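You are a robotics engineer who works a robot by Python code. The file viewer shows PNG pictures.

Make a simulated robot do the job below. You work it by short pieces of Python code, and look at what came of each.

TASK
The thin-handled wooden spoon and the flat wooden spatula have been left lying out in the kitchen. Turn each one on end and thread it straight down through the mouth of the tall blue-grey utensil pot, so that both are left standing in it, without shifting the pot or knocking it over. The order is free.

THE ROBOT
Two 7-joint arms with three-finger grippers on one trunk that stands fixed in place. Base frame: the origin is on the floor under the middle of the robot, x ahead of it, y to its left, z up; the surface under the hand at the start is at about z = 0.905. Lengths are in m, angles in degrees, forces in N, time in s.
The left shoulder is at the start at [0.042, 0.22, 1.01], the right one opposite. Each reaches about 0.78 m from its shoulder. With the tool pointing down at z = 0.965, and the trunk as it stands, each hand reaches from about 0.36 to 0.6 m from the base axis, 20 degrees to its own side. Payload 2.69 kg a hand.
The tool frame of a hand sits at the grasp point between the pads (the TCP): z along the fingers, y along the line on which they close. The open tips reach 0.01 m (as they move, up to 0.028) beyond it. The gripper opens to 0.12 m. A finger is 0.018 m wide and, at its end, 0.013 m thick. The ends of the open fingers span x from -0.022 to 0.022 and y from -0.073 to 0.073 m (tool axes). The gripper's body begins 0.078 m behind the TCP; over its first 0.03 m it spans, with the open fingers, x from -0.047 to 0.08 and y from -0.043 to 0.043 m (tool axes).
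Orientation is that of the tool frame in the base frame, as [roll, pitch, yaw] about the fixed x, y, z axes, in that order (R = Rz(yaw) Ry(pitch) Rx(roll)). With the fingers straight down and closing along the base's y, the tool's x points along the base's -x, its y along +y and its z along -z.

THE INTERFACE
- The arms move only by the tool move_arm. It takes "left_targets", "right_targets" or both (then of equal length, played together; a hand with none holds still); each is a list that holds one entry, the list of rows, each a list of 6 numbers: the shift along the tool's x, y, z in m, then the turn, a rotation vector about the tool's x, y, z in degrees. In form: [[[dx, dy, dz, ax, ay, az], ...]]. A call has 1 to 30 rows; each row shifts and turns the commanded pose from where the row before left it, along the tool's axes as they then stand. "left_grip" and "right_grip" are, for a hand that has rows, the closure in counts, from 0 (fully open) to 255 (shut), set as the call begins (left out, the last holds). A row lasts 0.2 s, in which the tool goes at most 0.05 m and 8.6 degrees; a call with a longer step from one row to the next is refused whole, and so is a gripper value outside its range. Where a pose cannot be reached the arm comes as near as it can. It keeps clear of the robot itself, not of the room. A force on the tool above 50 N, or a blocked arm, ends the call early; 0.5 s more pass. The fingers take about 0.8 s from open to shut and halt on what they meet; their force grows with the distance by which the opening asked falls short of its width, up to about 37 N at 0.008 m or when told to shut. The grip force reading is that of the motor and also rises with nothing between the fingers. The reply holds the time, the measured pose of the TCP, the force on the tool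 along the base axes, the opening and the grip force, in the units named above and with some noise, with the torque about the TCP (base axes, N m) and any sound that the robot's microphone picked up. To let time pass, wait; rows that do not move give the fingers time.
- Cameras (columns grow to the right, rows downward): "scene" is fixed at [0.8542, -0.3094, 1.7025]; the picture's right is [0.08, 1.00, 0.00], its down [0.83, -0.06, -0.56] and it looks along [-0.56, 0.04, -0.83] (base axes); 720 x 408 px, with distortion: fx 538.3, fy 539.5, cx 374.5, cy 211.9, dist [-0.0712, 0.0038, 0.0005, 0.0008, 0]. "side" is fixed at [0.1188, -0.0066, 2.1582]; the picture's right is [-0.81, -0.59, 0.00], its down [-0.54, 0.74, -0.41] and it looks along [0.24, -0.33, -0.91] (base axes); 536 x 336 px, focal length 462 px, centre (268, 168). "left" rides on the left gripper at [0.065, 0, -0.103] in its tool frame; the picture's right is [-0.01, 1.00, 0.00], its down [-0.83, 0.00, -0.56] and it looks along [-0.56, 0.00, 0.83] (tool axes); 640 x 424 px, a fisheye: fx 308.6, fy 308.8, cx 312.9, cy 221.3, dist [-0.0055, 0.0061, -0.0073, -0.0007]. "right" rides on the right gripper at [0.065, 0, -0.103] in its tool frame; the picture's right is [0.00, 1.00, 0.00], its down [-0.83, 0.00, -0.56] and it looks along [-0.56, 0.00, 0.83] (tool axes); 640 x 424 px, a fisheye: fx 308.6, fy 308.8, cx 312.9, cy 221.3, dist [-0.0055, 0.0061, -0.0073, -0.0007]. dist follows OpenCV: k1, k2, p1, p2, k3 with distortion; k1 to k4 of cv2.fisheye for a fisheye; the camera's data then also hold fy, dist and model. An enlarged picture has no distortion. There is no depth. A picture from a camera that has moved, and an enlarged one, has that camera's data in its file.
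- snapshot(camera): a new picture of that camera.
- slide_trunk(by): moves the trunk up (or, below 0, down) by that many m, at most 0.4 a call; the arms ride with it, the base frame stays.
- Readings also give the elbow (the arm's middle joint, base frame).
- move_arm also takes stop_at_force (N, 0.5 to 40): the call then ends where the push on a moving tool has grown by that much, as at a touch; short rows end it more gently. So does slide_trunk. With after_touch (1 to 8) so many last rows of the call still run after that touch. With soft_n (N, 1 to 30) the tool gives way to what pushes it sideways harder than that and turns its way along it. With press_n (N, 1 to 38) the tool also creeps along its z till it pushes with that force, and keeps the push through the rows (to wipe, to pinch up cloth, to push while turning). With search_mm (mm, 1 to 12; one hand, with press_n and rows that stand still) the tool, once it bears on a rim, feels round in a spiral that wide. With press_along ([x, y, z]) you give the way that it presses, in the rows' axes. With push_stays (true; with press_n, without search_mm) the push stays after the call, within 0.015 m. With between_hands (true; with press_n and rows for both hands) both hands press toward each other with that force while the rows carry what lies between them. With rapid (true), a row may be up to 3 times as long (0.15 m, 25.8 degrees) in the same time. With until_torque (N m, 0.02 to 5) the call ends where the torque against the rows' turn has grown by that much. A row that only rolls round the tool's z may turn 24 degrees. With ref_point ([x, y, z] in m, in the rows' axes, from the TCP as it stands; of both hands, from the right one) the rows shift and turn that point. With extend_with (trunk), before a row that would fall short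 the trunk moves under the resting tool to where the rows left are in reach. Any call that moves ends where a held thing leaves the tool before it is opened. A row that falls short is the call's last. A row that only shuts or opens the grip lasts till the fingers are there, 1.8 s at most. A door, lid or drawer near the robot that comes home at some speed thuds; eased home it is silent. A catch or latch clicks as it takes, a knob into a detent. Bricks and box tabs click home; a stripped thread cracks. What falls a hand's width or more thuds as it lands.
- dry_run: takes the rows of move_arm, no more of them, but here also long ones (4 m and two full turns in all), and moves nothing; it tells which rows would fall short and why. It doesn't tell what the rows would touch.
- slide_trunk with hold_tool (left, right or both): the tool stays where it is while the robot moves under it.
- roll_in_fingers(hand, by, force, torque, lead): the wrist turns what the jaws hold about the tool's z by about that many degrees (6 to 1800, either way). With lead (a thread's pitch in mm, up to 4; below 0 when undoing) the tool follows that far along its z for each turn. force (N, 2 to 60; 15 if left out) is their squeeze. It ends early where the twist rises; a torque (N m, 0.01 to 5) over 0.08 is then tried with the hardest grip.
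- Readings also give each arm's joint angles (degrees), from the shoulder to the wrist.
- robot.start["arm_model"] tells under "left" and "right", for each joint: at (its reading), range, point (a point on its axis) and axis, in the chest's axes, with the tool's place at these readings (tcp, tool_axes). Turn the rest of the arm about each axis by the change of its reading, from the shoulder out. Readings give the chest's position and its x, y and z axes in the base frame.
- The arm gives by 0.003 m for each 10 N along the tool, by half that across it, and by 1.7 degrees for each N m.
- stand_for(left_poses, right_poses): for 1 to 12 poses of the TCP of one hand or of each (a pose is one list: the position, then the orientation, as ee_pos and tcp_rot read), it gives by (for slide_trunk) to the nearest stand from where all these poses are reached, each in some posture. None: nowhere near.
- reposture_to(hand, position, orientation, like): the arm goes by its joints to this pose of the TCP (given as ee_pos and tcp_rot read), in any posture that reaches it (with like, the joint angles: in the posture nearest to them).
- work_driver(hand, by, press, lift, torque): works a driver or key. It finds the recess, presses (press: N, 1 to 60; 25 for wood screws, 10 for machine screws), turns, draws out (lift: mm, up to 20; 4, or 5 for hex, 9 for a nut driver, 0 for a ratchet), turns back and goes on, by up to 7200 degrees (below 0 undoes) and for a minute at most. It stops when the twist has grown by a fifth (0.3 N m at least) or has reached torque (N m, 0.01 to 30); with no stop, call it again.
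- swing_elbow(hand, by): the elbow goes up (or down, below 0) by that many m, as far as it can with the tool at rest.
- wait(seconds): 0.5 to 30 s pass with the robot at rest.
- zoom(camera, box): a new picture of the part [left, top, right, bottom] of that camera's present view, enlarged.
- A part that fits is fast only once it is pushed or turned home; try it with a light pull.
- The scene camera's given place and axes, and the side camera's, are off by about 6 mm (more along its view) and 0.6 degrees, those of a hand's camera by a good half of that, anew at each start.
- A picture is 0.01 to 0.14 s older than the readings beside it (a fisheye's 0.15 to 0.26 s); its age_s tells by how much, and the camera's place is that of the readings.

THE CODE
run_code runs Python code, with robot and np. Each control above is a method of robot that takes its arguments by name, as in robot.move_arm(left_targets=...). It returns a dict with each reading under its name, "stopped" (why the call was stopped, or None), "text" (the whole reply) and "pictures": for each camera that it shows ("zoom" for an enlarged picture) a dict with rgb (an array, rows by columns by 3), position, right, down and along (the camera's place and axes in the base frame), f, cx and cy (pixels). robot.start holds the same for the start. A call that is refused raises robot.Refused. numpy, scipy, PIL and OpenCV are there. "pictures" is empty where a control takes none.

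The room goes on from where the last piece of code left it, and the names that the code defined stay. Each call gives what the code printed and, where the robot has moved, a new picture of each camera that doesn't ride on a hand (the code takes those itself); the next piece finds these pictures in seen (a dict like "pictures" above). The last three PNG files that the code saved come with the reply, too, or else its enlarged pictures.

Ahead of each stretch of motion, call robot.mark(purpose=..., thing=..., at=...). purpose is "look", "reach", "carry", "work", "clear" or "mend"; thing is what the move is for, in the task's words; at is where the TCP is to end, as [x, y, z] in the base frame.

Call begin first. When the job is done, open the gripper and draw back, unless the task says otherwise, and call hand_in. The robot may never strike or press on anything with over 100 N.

Request:
begin()

```text
The code runs in /workdir/runs/start0.
time_s: 0.0
left_ee_pos: [0.2793, -0.0305, 1.1442]
left_tcp_rot: [-179.8, 0.1, -179.9]
left_force: [-0.3, 0.5, -0.1]
left_wrist_torque: [0.0, 0.0, 0.0]
left_grip_width: 0.1198
left_grasp_force: 0.0
left_joint angles: [169.6, 2.2, 87.3, 68.3, -34.3, -108.6, 74.6]
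left_elbow: [0.1979, 0.204, 1.257]
right_ee_pos: [0.354, -0.4374, 1.0997]
right_tcp_rot: [179.9, -0.1, -180.0]
right_force: [0.1, 0.1, 0.3]
right_wrist_torque: [0.02, 0.01, -0.02]
right_grip_width: 0.1202
right_grasp_force: 0.1
right_joint angles: [169.6, -4.9, -68.8, 70.2, 32.1, -99.7, -58.9]
right_elbow: [0.2055, -0.2202, 1.254]
trunk travel left (down, up): [-0.377, 0.061]
chest position: [0.0226, -0.0007, 1.0171]
chest axes: [[0.9285, 0.0, -0.3714], [0.0, 1.0, 0.0], [0.3714, 0.0, 0.9285]]
at 0 s; pictures: scene, side
```

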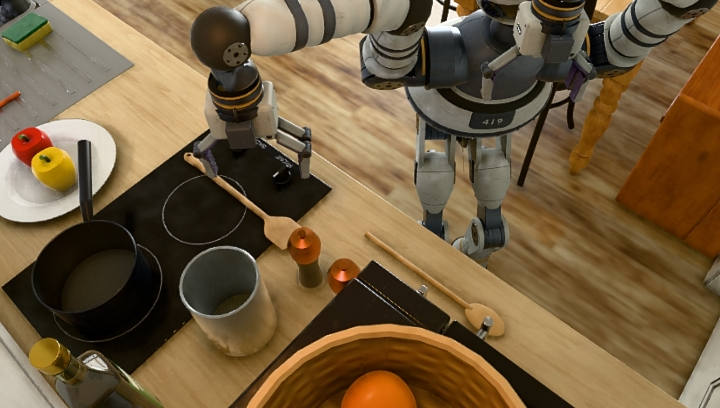

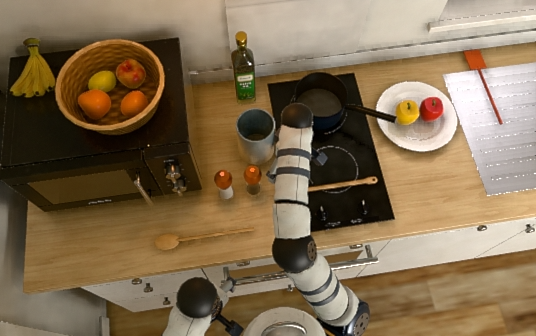

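```python
from PIL import Image
import cv2, json
print(robot.start.keys())
for k,v in robot.start['pictures'].items():
    print(k,{a:b for a,b in v.items() if a!='rgb'})
print(robot.start['arm_model'])
def save(p,name,s=1):
    im=Image.fromarray(p['rgb'])
    if s!=1: im=im.resize((int(im.width*s),int(im.height*s)),Image.LANCZOS)
    im.save(name)
save(robot.start['pictures']['scene'],'a.png',2)
save(robot.start['pictures']['side'],'b.png',3)
```

```text
dict_keys(['stopped', 'text', 'time_s', 'left_ee_pos', 'left_tcp_rot', 'left_force', 'left_wrist_torque', 'left_grip_width', 'left_grasp_force', 'left_joint angles', 'left_elbow', 'right_ee_pos', 'right_tcp_rot', 'right_force', 'right_wrist_torque', 'right_grip_width', 'right_grasp_force', 'right_joint angles', 'right_elbow', 'trunk travel left (down, up)', 'chest position', 'chest axes', 'pictures', 'arm_model'])
scene {'position': array([ 0.8542, -0.3094,  1.7025]), 'right': array([0.0755, 0.9971, 0.    ]), 'down': array([ 0.8284, -0.0628, -0.5566]), 'along': array([-0.555 ,  0.042 , -0.8308]), 'f': 538.3, 'cx': 374.5, 'cy': 211.9, 'fy': 539.5, 'dist': array([-0.0712,  0.0038,  0.0005,  0.0008,  0.    ]), 'model': 'radial', 'age_s': 0.12}
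right {'position': array([ 0.2904, -0.438 ,  1.2032]), 'right': array([-0.0062,  1.    ,  0.    ]), 'down': array([0.8309, 0.0051, 0.5563]), 'along': array([ 0.5563,  0.0035, -0.831 ]), 'f': 308.6, 'cx': 312.9, 'cy': 221.3, 'fy': 308.8, 'dist': array([-0.0055,  0.0061, -0.0073, -0.0007]), 'model': 'fisheye', 'age_s': 0.162}
left {'position': array([ 0.2158, -0.0304,  1.2451]), 'right': array([ 4.8e-03,  1.0e+00, -2.0e-04]), 'down': array([ 0.8314, -0.0039,  0.5556]), 'along': array([ 0.5556, -0.0028, -0.8314]), 'f': 308.6, 'cx': 312.9, 'cy': 221.3, 'fy': 308.8, 'dist': array([-0.0055,  0.0061, -0.0073, -0.0007]), 'model': 'fisheye', 'age_s': 0.198}
side {'position': array([ 0.1188, -0.0066,  2.1582]), 'right': array([-0.8076, -0.5897,  0.    ]), 'down': array([-0.5384,  0.7373, -0.408 ]), 'along': array([ 0.2406, -0.3295, -0.913 ]), 'f': 461.6, 'cx': 268.0, 'cy': 168.0, 'age_s': 0.117}
{'left': {'at': [169.6, 2.19, 87.33, 68.31, -34.31, -108.57, 74.61], 'range': [[-66.0, 170.0], [-23.0, 147.0], [-147.0, 147.0], [2.0, 144.0], [-164.0, 164.0], [-115.0, 115.0], [-172.0, 172.0]], 'point': [[0.02, 0.1542, 0.0], [0.02, 0.2202, 0.0], [0.0358, 0.2235, 0.0859], [0.074, 0.2031, 0.287], [0.0882, 0.1359, 0.3462], [0.1093, -0.031, 0.4175], [0.1298, -0.0311, 0.3664]], 'axis': [[0.0, -1.0, 0.0], [-0.9836, 0.0, 0.1806], [-0.1804, -0.0381, -0.9828], [0.9822, 0.0466, -0.1821], [-0.1157, 0.9134, -0.3903], [-0.8948, -0.2664, -0.3583], [-0.372, 0.0009, 0.9282]], 'slides': [False, False, False, False, False, False, False], 'tcp': [0.1913, -0.0312, 0.2129], 'tool_axes': [[-0.9282, -0.0011, -0.372], [-0.0006, 1.0, -0.0013], [0.372, -0.0009, -0.9282]]}, 'right': {'at': [169.6, -4.93, -68.78, 70.16, 32.06, -99.68, -58.94], 'range': [[-66.0, 170.0], [-23.0, 147.0], [-147.0, 147.0], [2.0, 144.0], [-164.0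, 164.0], [-115.0, 115.0], [-172.0, 172.0]], 'point': [[0.02, -0.1542, 0.0], [0.02, -0.2202, 0.0], [0.0357, -0.2127, 0.0856], [0.0829, -0.2215, 0.2857], [0.1193, -0.2829, 0.3414], [0.1942, -0.4373, 0.4045], [0.2147, -0.4373, 0.3534]], 'axis': [[0.0, -1.0, 0.0], [0.9836, 0.0, -0.1806], [0.1799, 0.086, 0.9799], [0.9112, 0.3607, -0.1989], [0.4096, -0.8444, 0.3452], [-0.7953, -0.5159, -0.3183], [0.3717, -0.0001, -0.9284]], 'slides': [False, False, False, False, False, False, False], 'tcp': [0.2761, -0.4373, 0.1999], 'tool_axes': [[-0.9284, 0.0, -0.3717], [0.0, 1.0, -0.0001], [0.3717, -0.0001, -0.9284]]}}
at 0 s; pictures: a.png, b.png
```

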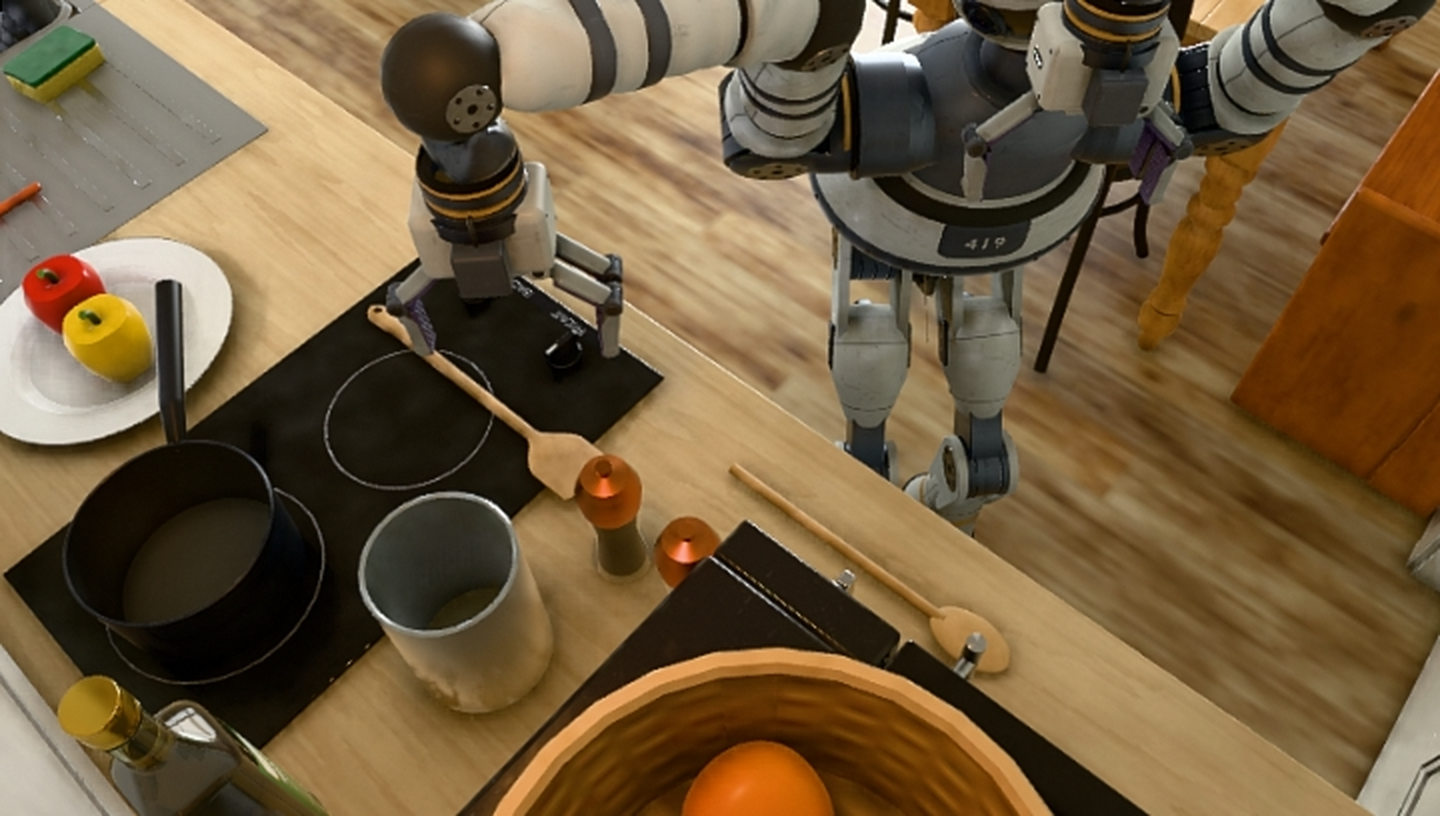

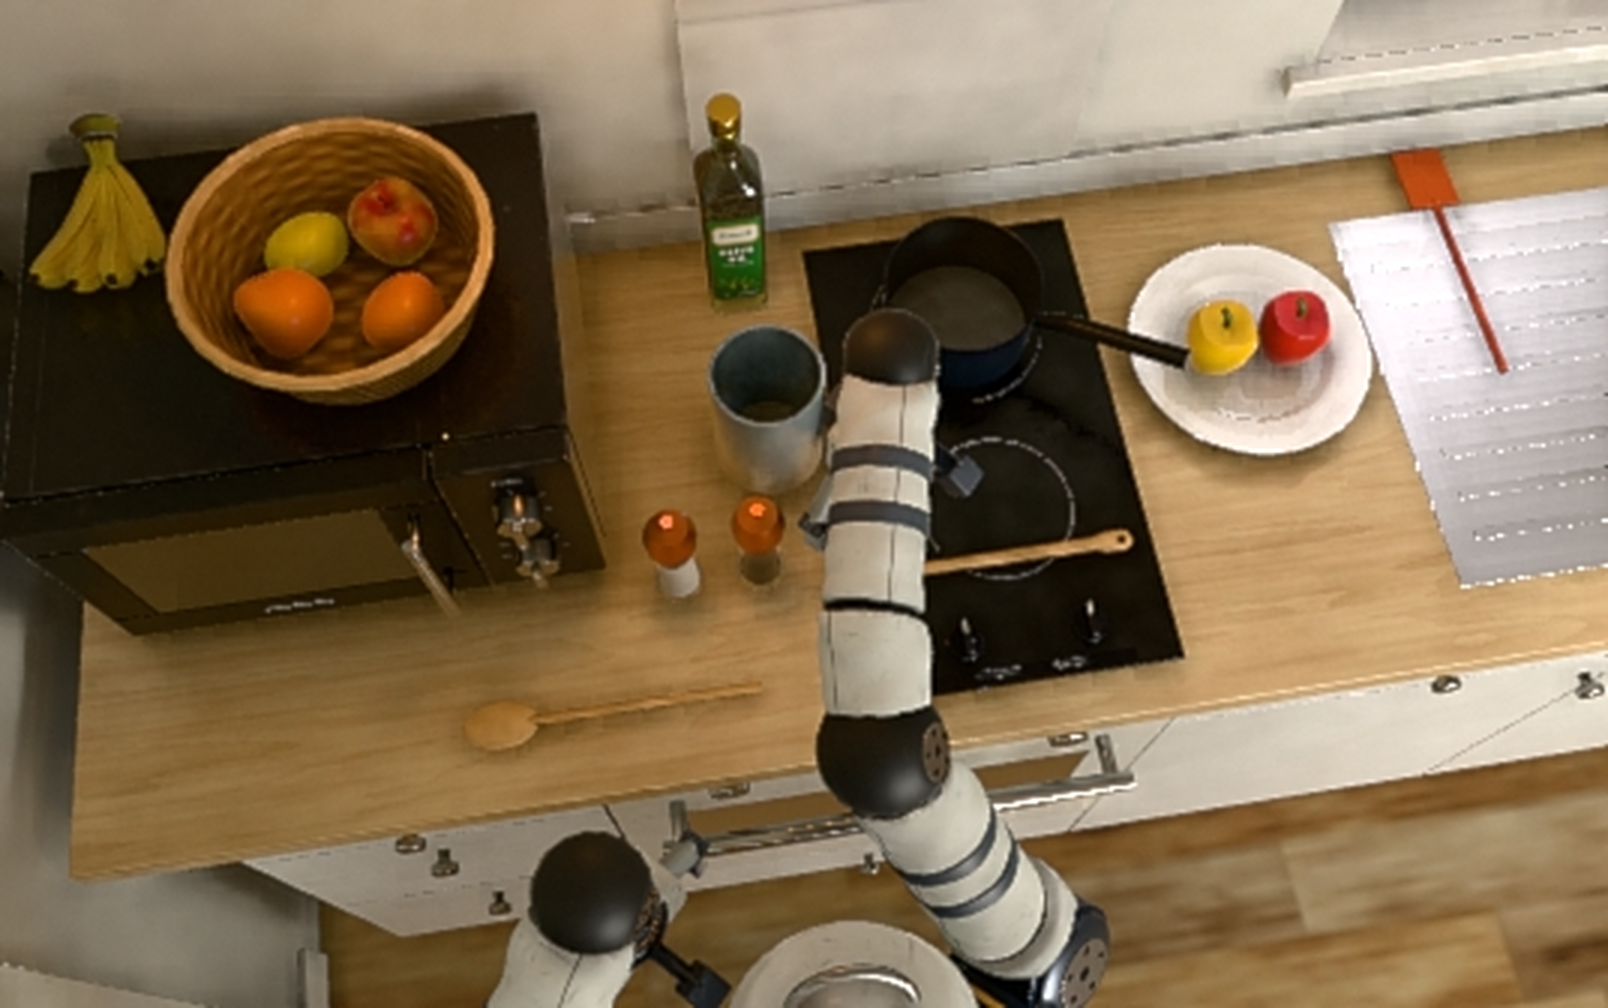

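```python
S=robot.start['pictures']
save(S['left'],'a.png',2)
save(S['right'],'b.png',2)
```

```text
at 0 s; pictures: a.png, b.png
```

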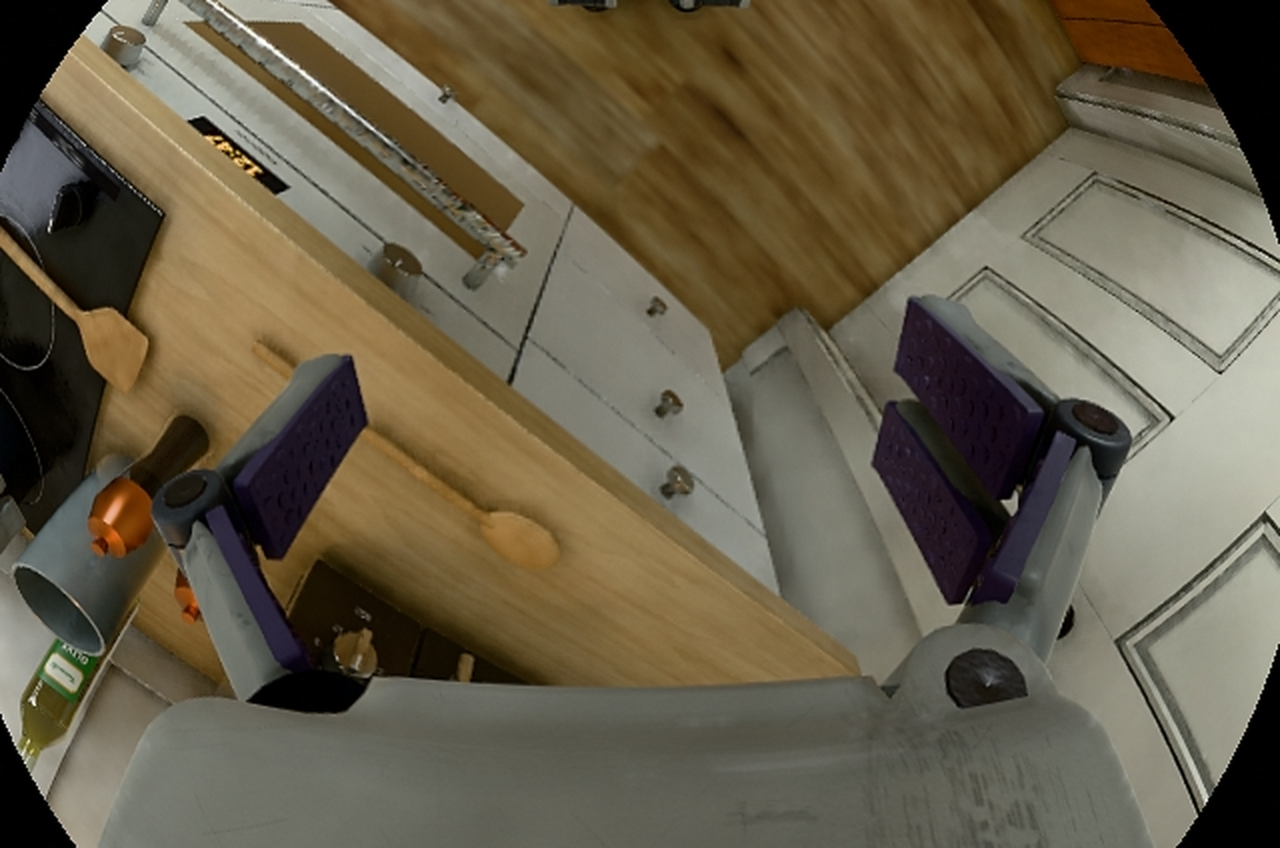

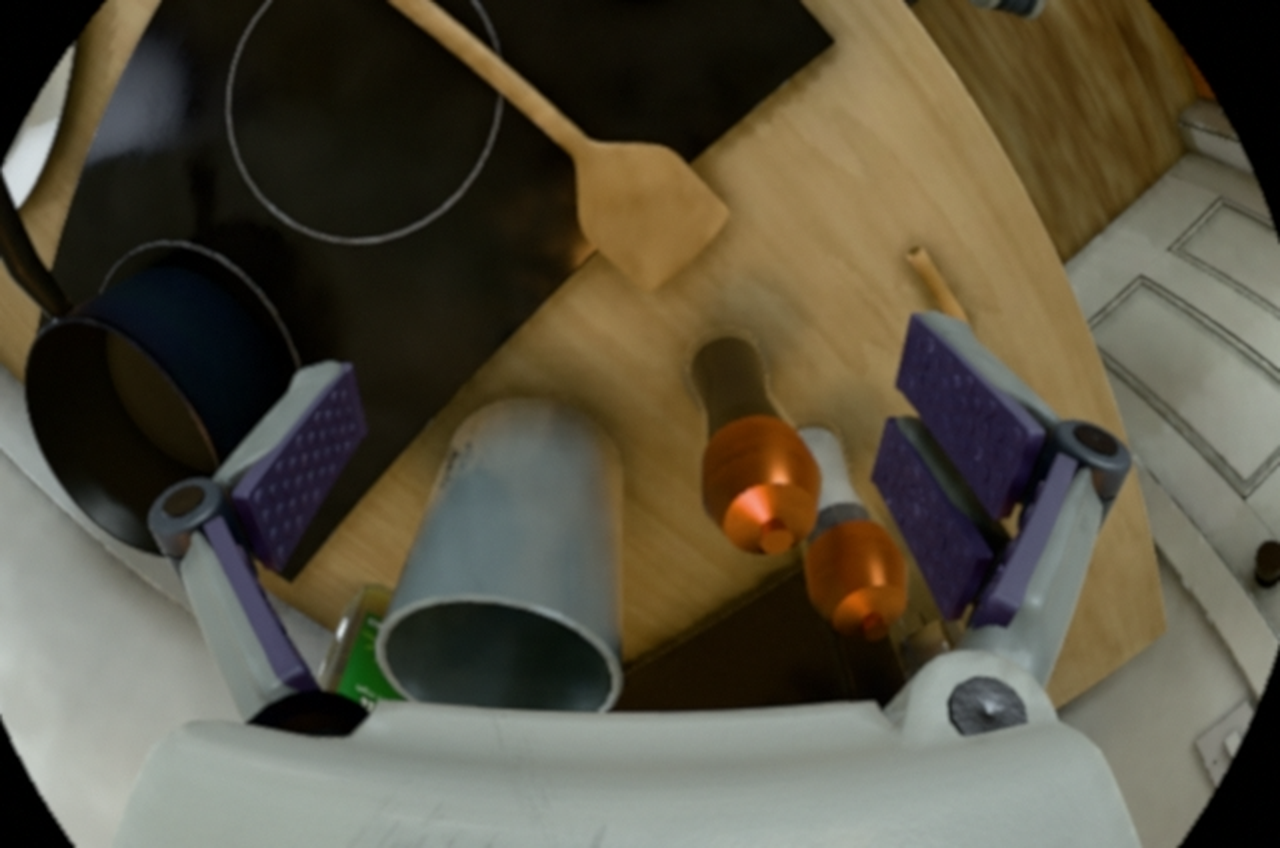

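```python
from scipy.spatial.transform import Rotation as Rot
from scipy.optimize import least_squares
def ray(p,u,v):
    f=p['f'];fy=p.get('fy',f);K=np.array([[f,0,p['cx']],[0,fy,p['cy']],[0,0,1.]])
    pt=np.array([[[u,v]]],float)
    m=p.get('model')
    if m=='fisheye':
        x=(u-p['cx'])/f;y=(v-p['cy'])/fy;td=np.hypot(x,y);k=p['dist'];t=td
        for i in range(30): t=td/(1+k[0]*t**2+k[1]*t**4+k[2]*t**6+k[3]*t**8)
        d=np.array([np.sin(t)*x/max(td,1e-9),np.sin(t)*y/max(td,1e-9),np.cos(t)])
    elif m=='radial':
        x,y=cv2.undistortPoints(pt,K,np.array(p['dist'])).ravel();d=np.array([x,y,1])
    else: d=np.array([(u-p['cx'])/f,(v-p['cy'])/fy,1])
    d=d[0]*p['right']+d[1]*p['down']+d[2]*p['along']
    return np.array(p['position']),d/np.linalg.norm(d)
def proj(p,X):
    X=np.atleast_2d(X)-p['position'];c=np.stack([X@p['right'],X@p['down'],X@p['along']],1)
    f=p['f'];fy=p.get('fy',f);m=p.get('model')
    if m=='fisheye':
        r=np.hypot(c[:,0],c[:,1]);t=np.arctan2(r,c[:,2]);k=p['dist'];td=t*(1+k[0]*t**2+k[1]*t**4+k[2]*t**6+k[3]*t**8)
        x=c[:,0]/r*td;y=c[:,1]/r*td
    else:
        x=c[:,0]/c[:,2];y=c[:,1]/c[:,2]
        if m=='radial':
            k=p['dist'];r2=x*x+y*y;g=1+k[0]*r2+k[1]*r2**2+k[4]*r2**3
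            x,y=x*g+2*k[2]*x*y+k[3]*(r2+2*x*x),y*g+k[2]*(r2+2*y*y)+2*k[3]*x*y
    return np.stack([f*x+p['cx'],fy*y+p['cy']],1)
def onz(p,u,v,z):
    o,d=ray(p,u,v);return o+d*(z-o[2])/d[2]
def tri(obs):
    A=np.zeros((3,3));b=np.zeros(3);rs=[ray(*o) for o in obs]
    for o,d in rs:
        M=np.eye(3)-np.outer(d,d);A+=M;b+=M@o
    X=np.linalg.solve(A,b)
    return X,[round(float(np.linalg.norm(np.cross(X-o,d))),4) for o,d in rs]
np.set_printoptions(precision=4,suppress=True,linewidth=160)
Z={}
def zoom(name,cam,box,fn=None):
    r=robot.zoom(camera=cam,box=box);p=r['pictures']['zoom'];Z[name]=p
    print(name,p['rgb'].shape,p['f'],p['cx'],p['cy'])
    if fn: save(p,fn)
    return p
zoom('sc_spoon','scene',[350,215,530,345],'a.png')
zoom('sc_spat','scene',[165,135,345,265],'b.png')
zoom('sc_pot','scene',[160,230,330,365],'c.png')
```

```text
sc_spoon (411, 720, 3) 1691.1 152.1 -9.7
sc_spat (411, 720, 3) 1685.4 738.5 243.5
sc_pot (411, 720, 3) 1612.0 753.7 -54.1
at 0 s; pictures: a.png, b.png, c.png
```

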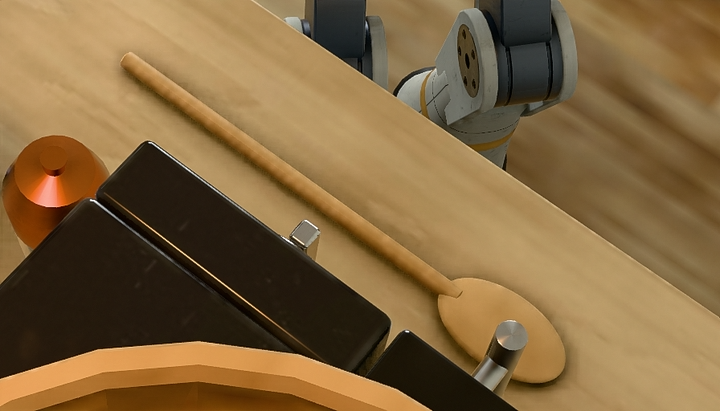

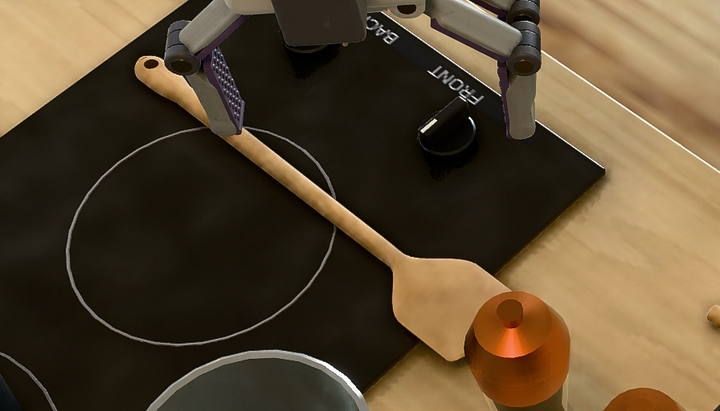

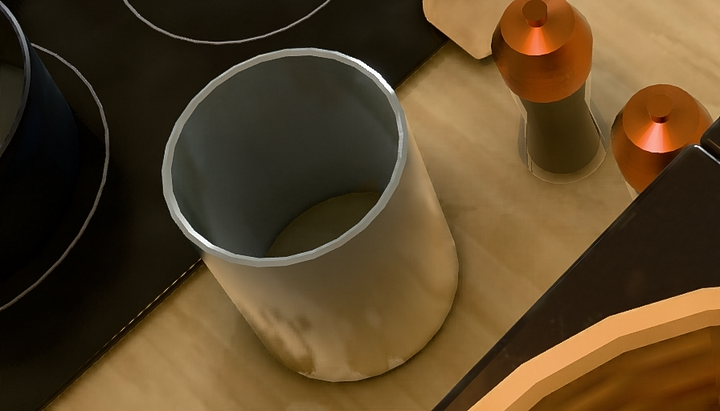

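```python
zoom('si_spoon','side',[145,205,265,270],'a.png')
zoom('si_spat','side',[295,155,400,225],'b.png')
zoom('si_pot','side',[205,100,305,205],'c.png')
for n,f in [('si_spoon','a.png'),('si_spat','b.png'),('si_pot','c.png')]: save(Z[n],f,2)
```

```text
si_spoon (336, 536, 3) 2061.7 549.4 -142.4
si_spat (336, 536, 3) 2215.6 -113.6 62.4
si_pot (336, 536, 3) 1477.0 309.6 217.6
at 0 s; pictures: a.png, b.png, c.png
```

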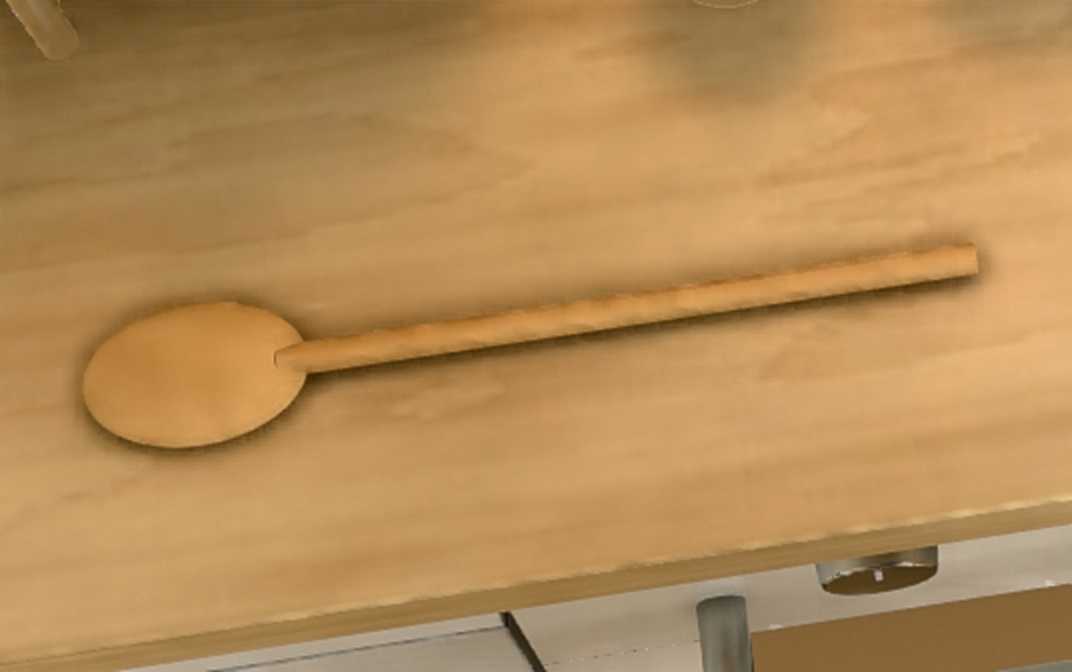

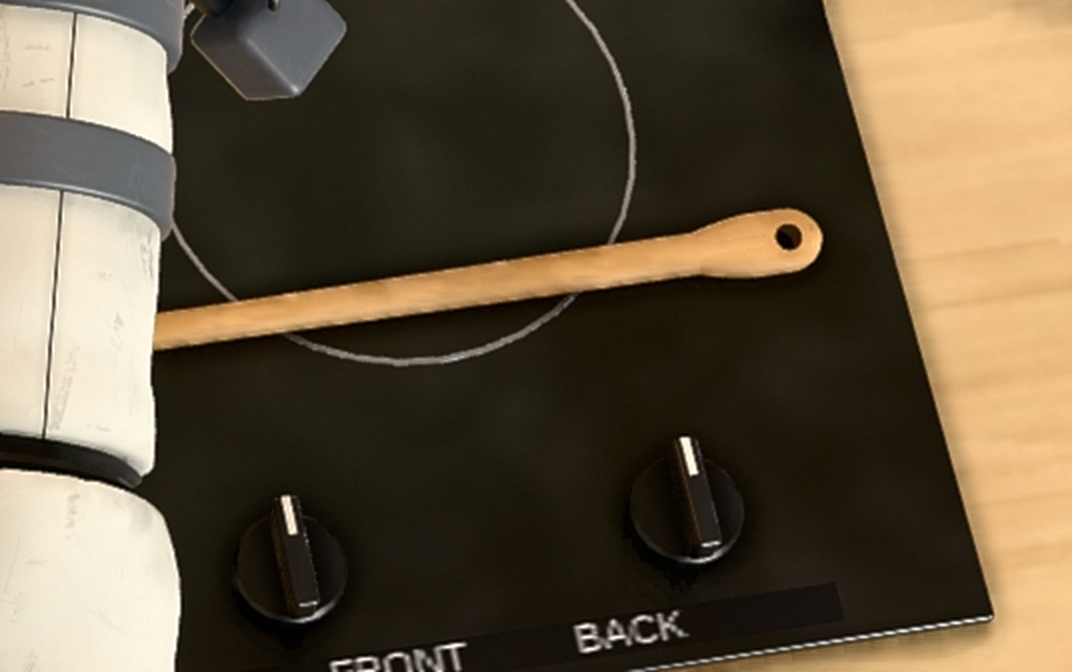

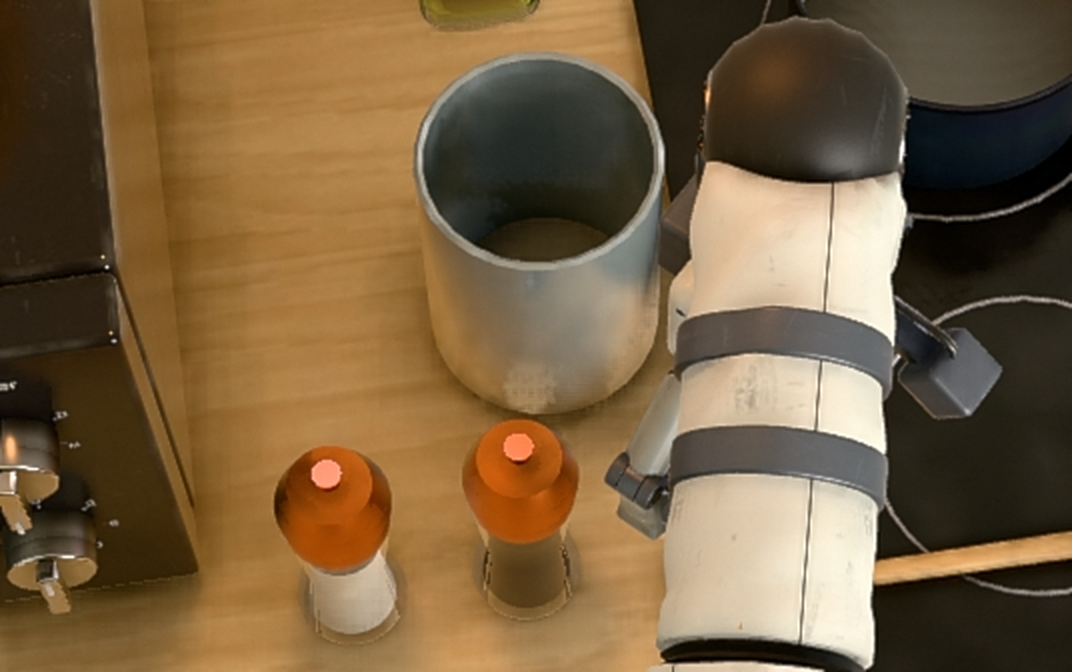

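```python
L=S['left'];Rr=S['right'];SC=S['scene'];SI=S['side']
pts={
'spoon_end':[(Z['sc_spoon'],126,59),(Z['si_spoon'],976/2,258/2),(L,256/2,346/2),(Rr,915/2,254/2)],
'spoon_neck':[(Z['sc_spoon'],459,294),(Z['si_spoon'],276/2,357/2),(L,487/2,519/2)],
'spat_hole':[(Z['sc_spat'],151,63.5),(Z['si_spat'],788/2,236/2)],
'spat_neck':[(Z['sc_spat'],399,262),(L,82/2,318/2),(Rr,582/2,148/2)],
'spat_c1':[(Z['sc_spat'],451,361),(L,127/2,392/2),(Rr,648/2,291/2)],
'spat_c2':[(L,149/2,342/2),(Rr,729/2,212/2)],
'pepper_top':[(Z['sc_pot'],535,9),(Z['si_pot'],518/2,447/2),(Rr,776/2,541/2),(L,98/2,549/2)],
'salt_top':[(Z['sc_pot'],659,104),(Z['si_pot'],326/2,473/2),(Rr,875/2,628/2)],
'hob_corner':[(Z['sc_spat'],605,170),(L,164/2,213/2),(Rr,833/2,41/2)],
'mw_corner':[(Z['sc_spoon'],149,141),(Z['si_pot'],115/2,340/2)],
'bottle_top':[(SC,88/2,705/2),(SI,723/3,105/3)],
}
for k,o in pts.items():
    print(k,*tri(o))
    if len(o)>2: print('     fixed',*tri(o[:2]),' hand',*tri(o[-2:]))
for k in ['spoon_end','spoon_neck','spat_hole','spat_neck','hob_corner']:
    print(k,[onz(*o,0.912) for o in pts[k]])
```

```text
spoon_end [ 0.3671 -0.2854  0.9049] [0.0019, 0.0029, 0.004, 0.002]
     fixed [ 0.3689 -0.2857  0.9089] [0.0014, 0.0014]  hand [ 0.3661 -0.2845  0.9041] [0.0028, 0.0028]
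spoon_neck [ 0.5195 -0.1317  0.9045] [0.0039, 0.0071, 0.0077]
     fixed [ 0.5229 -0.1303  0.9166] [0.0004, 0.0004]  hand [ 0.5329 -0.1378  0.8812] [0.0045, 0.0045]
spat_hole [ 0.175  -0.6095  0.9185] [0.0035, 0.0035]
spat_neck [ 0.3226 -0.4591  0.9074] [0.0021, 0.0012, 0.0014]
     fixed [ 0.3218 -0.4602  0.9063] [0.0014, 0.0014]  hand [ 0.3231 -0.4583  0.9064] [0.0007, 0.0007]
spat_c1 [ 0.3914 -0.4279  0.9123] [0.0019, 0.0029, 0.0034]
     fixed [ 0.3895 -0.4298  0.9095] [0.0006, 0.0006]  hand [ 0.3916 -0.4267  0.9121] [0.0029, 0.0029]
spat_c2 [ 0.353  -0.3875  0.9046] [0.0016, 0.0016]
pepper_top [ 0.4414 -0.3824  1.039 ] [0.0021, 0.0031, 0.0018, 0.0038]
     fixed [ 0.4429 -0.3818  1.0433] [0.0017, 0.0017]  hand [ 0.4405 -0.382   1.0385] [0.0028, 0.0028]
salt_top [ 0.4986 -0.3255  1.0415] [0.0015, 0.0021, 0.0012]
     fixed [ 0.4992 -0.3251  1.0444] [0.0013, 0.0013]  hand [ 0.5008 -0.3249  1.0389] [0.0007, 0.0007]
hob_corner [ 0.2614 -0.3416  0.9008] [0.0019, 0.0023, 0.0029]
     fixed [ 0.2593 -0.3433  0.8984] [0.0004, 0.0004]  hand [ 0.2616 -0.3405  0.9005] [0.0024, 0.0024]
mw_corner [ 0.5578 -0.2875  1.1598] [0.0006, 0.0006]
bottle_top [ 0.657  -0.6244  1.1924] [0.0014, 0.0014]
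spoon_end [array([ 0.3702, -0.2871,  0.912 ]), array([ 0.3686, -0.2836,  0.912 ]), array([ 0.3597, -0.2783,  0.912 ]), array([ 0.367 , -0.2877,  0.912 ])]
spoon_neck [array([ 0.5208, -0.1296,  0.912 ]), array([ 0.5246, -0.1305,  0.912 ]), array([ 0.5045, -0.1325,  0.912 ])]
spat_hole [array([ 0.1678, -0.6157,  0.912 ]), array([ 0.1756, -0.6088,  0.912 ])]
spat_neck [array([ 0.3242, -0.4601,  0.912 ]), array([ 0.3207, -0.4513,  0.912 ]), array([ 0.3232, -0.4578,  0.912 ])]
hob_corner [array([ 0.269, -0.343,  0.912]), array([ 0.2578, -0.3306,  0.912 ]), array([ 0.2649, -0.3438,  0.912 ])]
at 0 s; pictures: none, as the robot has not moved
```

```python
rim={'sc':[(Z['sc_pot'],u,v) for u,v in [(163,170),(168,140),(186,106),(215,78),(250,57),(300,47),(340,52),(372,68),(397,96),(408,135),(404,170),(385,207),(350,240),(305,262),(262,267),(215,256),(180,228),(166,198)]],
'si':[(Z['si_pot'],u/2,v/2) for u,v in [(415,160),(424,118),(452,82),(495,59),(540,52),(590,61),(632,88),(657,124),(665,165),(655,205),(625,243),(580,264),(535,270),(490,260),(450,236),(424,200)]],
'r':[(Rr,u/2,v/2) for u,v in [(376,650),(385,622),(420,601),(470,595),(520,602),(570,622),(606,650),(622,682),(612,706),(385,680),(402,699)]]}
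def res(x,obs):
    return [np.hypot(*(onz(*o,x[2])[:2]-x[:2]))-x[3] for o in obs]
for ks in [['sc','si'],['sc','r'],['si','r'],['sc','si','r']]:
    s=least_squares(res,[0.5,-0.47,1.07,0.055],args=(sum([rim[k] for k in ks],[]),));print(ks,s.x,np.std(s.fun))
# base
for u,v in [(458,280),(445,325),(410,360),(345,381),(300,374),(265,348)]:
    print(onz(Z['sc_pot'],u,v,0.902))
zoom('r_spat','right',[180,0,380,160],'a.png')
zoom('l_spoon','left',[170,190,300,300],'b.png')
zoom('l_spat','left',[0,100,110,210],'c.png')
```

```text
['sc', 'si'] [ 0.5143 -0.4925  1.0508  0.0541] 0.0012038624839933335
['sc', 'r'] [ 0.5148 -0.4934  1.0523  0.0544] 0.0003760251283150082
['si', 'r'] [ 0.5136 -0.4914  1.053   0.0538] 0.0013162841789887574
['sc', 'si', 'r'] [ 0.5145 -0.4925  1.052   0.0541] 0.0012454943672909758
[ 0.5182 -0.4396  0.902 ]
[ 0.5424 -0.4457  0.902 ]
[ 0.5597 -0.4629  0.902 ]
[ 0.5682 -0.4952  0.902 ]
[ 0.5628 -0.5182  0.902 ]
[ 0.5477 -0.5372  0.902 ]
r_spat (640, 640, 3) 757.9 434.6 758.0
l_spoon (640, 640, 3) 1360.4 697.0 202.8
l_spat (640, 640, 3) 603.1 1106.8 547.3
at 0 s; pictures: a.png, b.png, c.png
```

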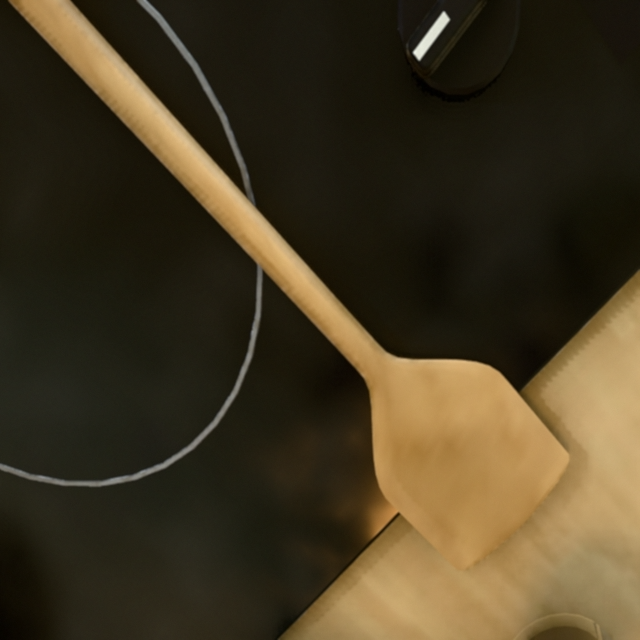

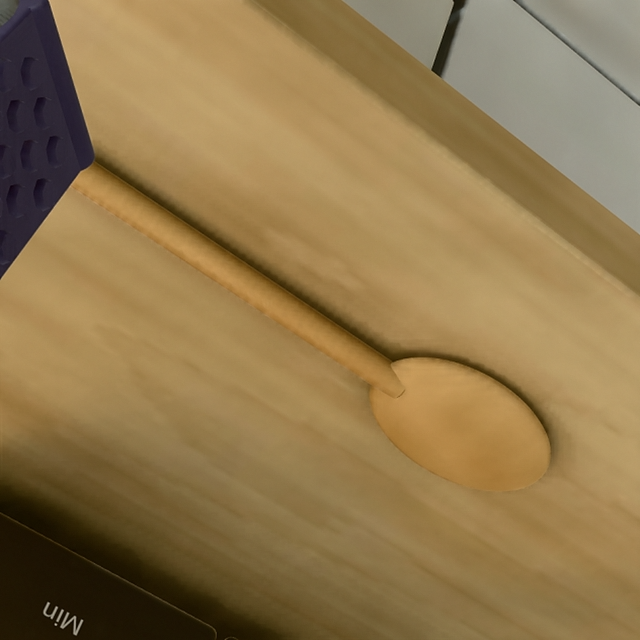

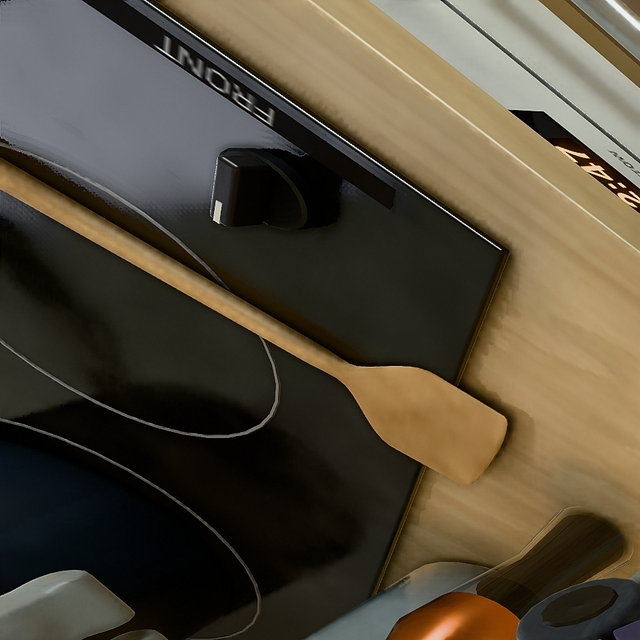

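```python
POT=np.array([0.5145,-0.4925,1.052])
U=np.array([1,1,0])/2**.5;N=np.array([1,-1,0])/2**.5
more={'knob':[(Z['sc_spat'],429,126),(Z['si_spat'],290/2,515/2),(Z['r_spat'],431,37)],
'mw_handle_top':[(Z['sc_spoon'],511,335),(SI,412/3,546/3)],
'mw_knob':[(Z['sc_spoon'],305,231),(Z['si_pot'],8/2,490/2)],
'pan_handle':[(SC,169/2,283/2),(SI,1188/3,358/3)],
'spat_neck':[(Z['r_spat'],376,367),(Z['l_spat'],348,374),(Z['sc_spat'],399,262)],
'spoon_neck':[(Z['sc_spoon'],459,294),(Z['si_spoon'],276/2,357/2),(Z['l_spoon'],401,394)],
}
for k,o in more.items():
    X,e=tri(o);print(k,X,e,'u,n',round(X@U,3),round(X@N,3))
# edges of handles
def edge(p,a,b,z):
    A=onz(p,*a,z);B=onz(p,*b,z);print(A,B,'mid',(A+B)/2,'u',round((A+B)@U/2,4),'n',round(A@N,4),round(B@N,4))
print('spat')
edge(Z['r_spat'],(256,208),(236,242),0.912)
edge(Z['r_spat'],(340,305),(322,332),0.912)
edge(Z['r_spat'],(130,66),(100,98),0.912)
edge(Z['si_spat'],(200/2,306/2),(204/2,344/2),0.912)
edge(Z['si_spat'],(600/2,246/2),(604/2,289/2),0.912)
print('spoon')
edge(Z['si_spoon'],(400/2,327/2),(404/2,360/2),0.907)
edge(Z['si_spoon'],(950/2,245/2),(954/2,277/2),0.907)
edge(Z['sc_spoon'],(400,245),(390,261),0.907)
edge(Z['sc_spoon'],(160,72),(150,88),0.907)
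edge(Z['l_spoon'],(300,303),(286,325),0.907)
edge(Z['l_spoon'],(130,185),(114,211),0.907)
print('spoon tip',onz(Z['si_spoon'],83/2,388/2,0.907),'spat end',onz(Z['si_spat'],823/2,236/2,0.912),onz(Z['sc_spat'],139,59,0.912))
AM=robot.start['arm_model']
def chest(r):
    return np.array(r['chest position']),np.array(r['chest axes']).T
def fk(q,hand='right',ch=None):
    m=AM[hand];R=np.eye(3);t=np.zeros(3);P=[];A=[]
    for i in range(7):
        p=np.array(m['point'][i]);a=np.array(m['axis'][i]);a=a/np.linalg.norm(a)
        P.append(R@p+t);A.append(R@a)
        Ri=Rot.from_rotvec(a*np.radians(q[i]-m['at'][i])).as_matrix()
        t=R@(p-Ri@p)+t;R=R@Ri
    c,C=ch or chest(robot.start)
    return c+C@(R@np.array(m['tcp'])+t),C@R@np.array(m['tool_axes']).T,np.array([c+C@p for p in P]),np.array([C@a for a in A])
print(fk(robot.start['right_joint angles']))
print(robot.dry_run(right_targets=[[[0,0,0.05,0,0,-45]]]))
```

```text
knob [ 0.2453 -0.4396  0.9326] [0.0026, 0.0027, 0.0015] u,n -0.137 0.484
mw_handle_top [ 0.6263 -0.1625  1.1223] [0.0012, 0.0012] u,n 0.328 0.558
mw_knob [ 0.5728 -0.2283  1.107 ] [0.0005, 0.0005] u,n 0.244 0.566
pan_handle [ 0.2152 -0.7584  1.0178] [0.003, 0.003] u,n -0.384 0.688
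spat_neck [ 0.3226 -0.4593  0.9086] [0.0019, 0.0013, 0.0015] u,n -0.097 0.553
spoon_neck [ 0.5211 -0.1299  0.908 ] [0.0021, 0.0046, 0.0036] u,n 0.277 0.46
spat
[ 0.2797 -0.4936  0.912 ] [ 0.2885 -0.5011  0.912 ] mid [ 0.2841 -0.4973  0.912 ] u -0.1508 n 0.5468 0.5583
[ 0.3055 -0.4691  0.912 ] [ 0.3134 -0.4757  0.912 ] mid [ 0.3094 -0.4724  0.912 ] u -0.1152 n 0.5478 0.5579
[ 0.2469 -0.5257  0.912 ] [ 0.254  -0.5359  0.912 ] mid [ 0.2505 -0.5308  0.912 ] u -0.1982 n 0.5463 0.5586
[ 0.3074 -0.4841  0.912 ] [ 0.2996 -0.4745  0.912 ] mid [ 0.3035 -0.4793  0.912 ] u -0.1243 n 0.5597 0.5474
[ 0.2201 -0.5722  0.912 ] [ 0.2117 -0.5609  0.912 ] mid [ 0.2159 -0.5665  0.912 ] u -0.2479 n 0.5602 0.5463
spoon
[ 0.5013 -0.161   0.907 ] [ 0.4935 -0.1537  0.907 ] mid [ 0.4974 -0.1574  0.907 ] u 0.2404 n 0.4683 0.4576
[ 0.3787 -0.2833  0.907 ] [ 0.3715 -0.2757  0.907 ] mid [ 0.3751 -0.2795  0.907 ] u 0.0676 n 0.4681 0.4576
[ 0.4896 -0.154   0.907 ] [ 0.4981 -0.1605  0.907 ] mid [ 0.4939 -0.1572  0.907 ] u 0.238 n 0.4551 0.4657
[ 0.3769 -0.2689  0.907 ] [ 0.3866 -0.2752  0.907 ] mid [ 0.3818 -0.2721  0.907 ] u 0.0776 n 0.4567 0.468
[ 0.4791 -0.1565  0.907 ] [ 0.4879 -0.1625  0.907 ] mid [ 0.4835 -0.1595  0.907 ] u 0.2291 n 0.4494 0.4599
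[ 0.4346 -0.1995  0.907 ] [ 0.4439 -0.2066  0.907 ] mid [ 0.4392 -0.2031  0.907 ] u 0.167 n 0.4484 0.4599
spoon tip [ 0.568  -0.0883  0.907 ] spat end [ 0.167 -0.615  0.912] [ 0.1636 -0.6234  0.912 ]
(array([ 0.353, -0.438,  1.1  ]), array([[-1.0001,  0.0015,  0.0005],
       [ 0.0015,  1.    ,  0.0014],
       [-0.0005,  0.0014, -1.0001]]), array([[ 0.0412, -0.1549,  1.0097],
       [ 0.0412, -0.2209,  1.0097],
       [ 0.0875, -0.2134,  1.0833],
       [ 0.2057, -0.2224,  1.2516],
       [ 0.2601, -0.2838,  1.2897],
       [ 0.353 , -0.4383,  1.3204],
       [ 0.353 , -0.4383,  1.2653]]), array([[ 0.    , -1.    ,  0.    ],
       [ 0.8462,  0.    , -0.533 ],
       [ 0.531 ,  0.0855,  0.8431],
       [ 0.7724,  0.3604, -0.523 ],
       [ 0.5078, -0.845 ,  0.1676],
       [-0.8571, -0.5152, -0.0011],
       [ 0.0005,  0.0014, -1.    ]]))
{'stopped': None, 'text': 'every row is in reach', 'every row is in reach': '', 'pictures': {}}
at 0 s; pictures: scene, side
```

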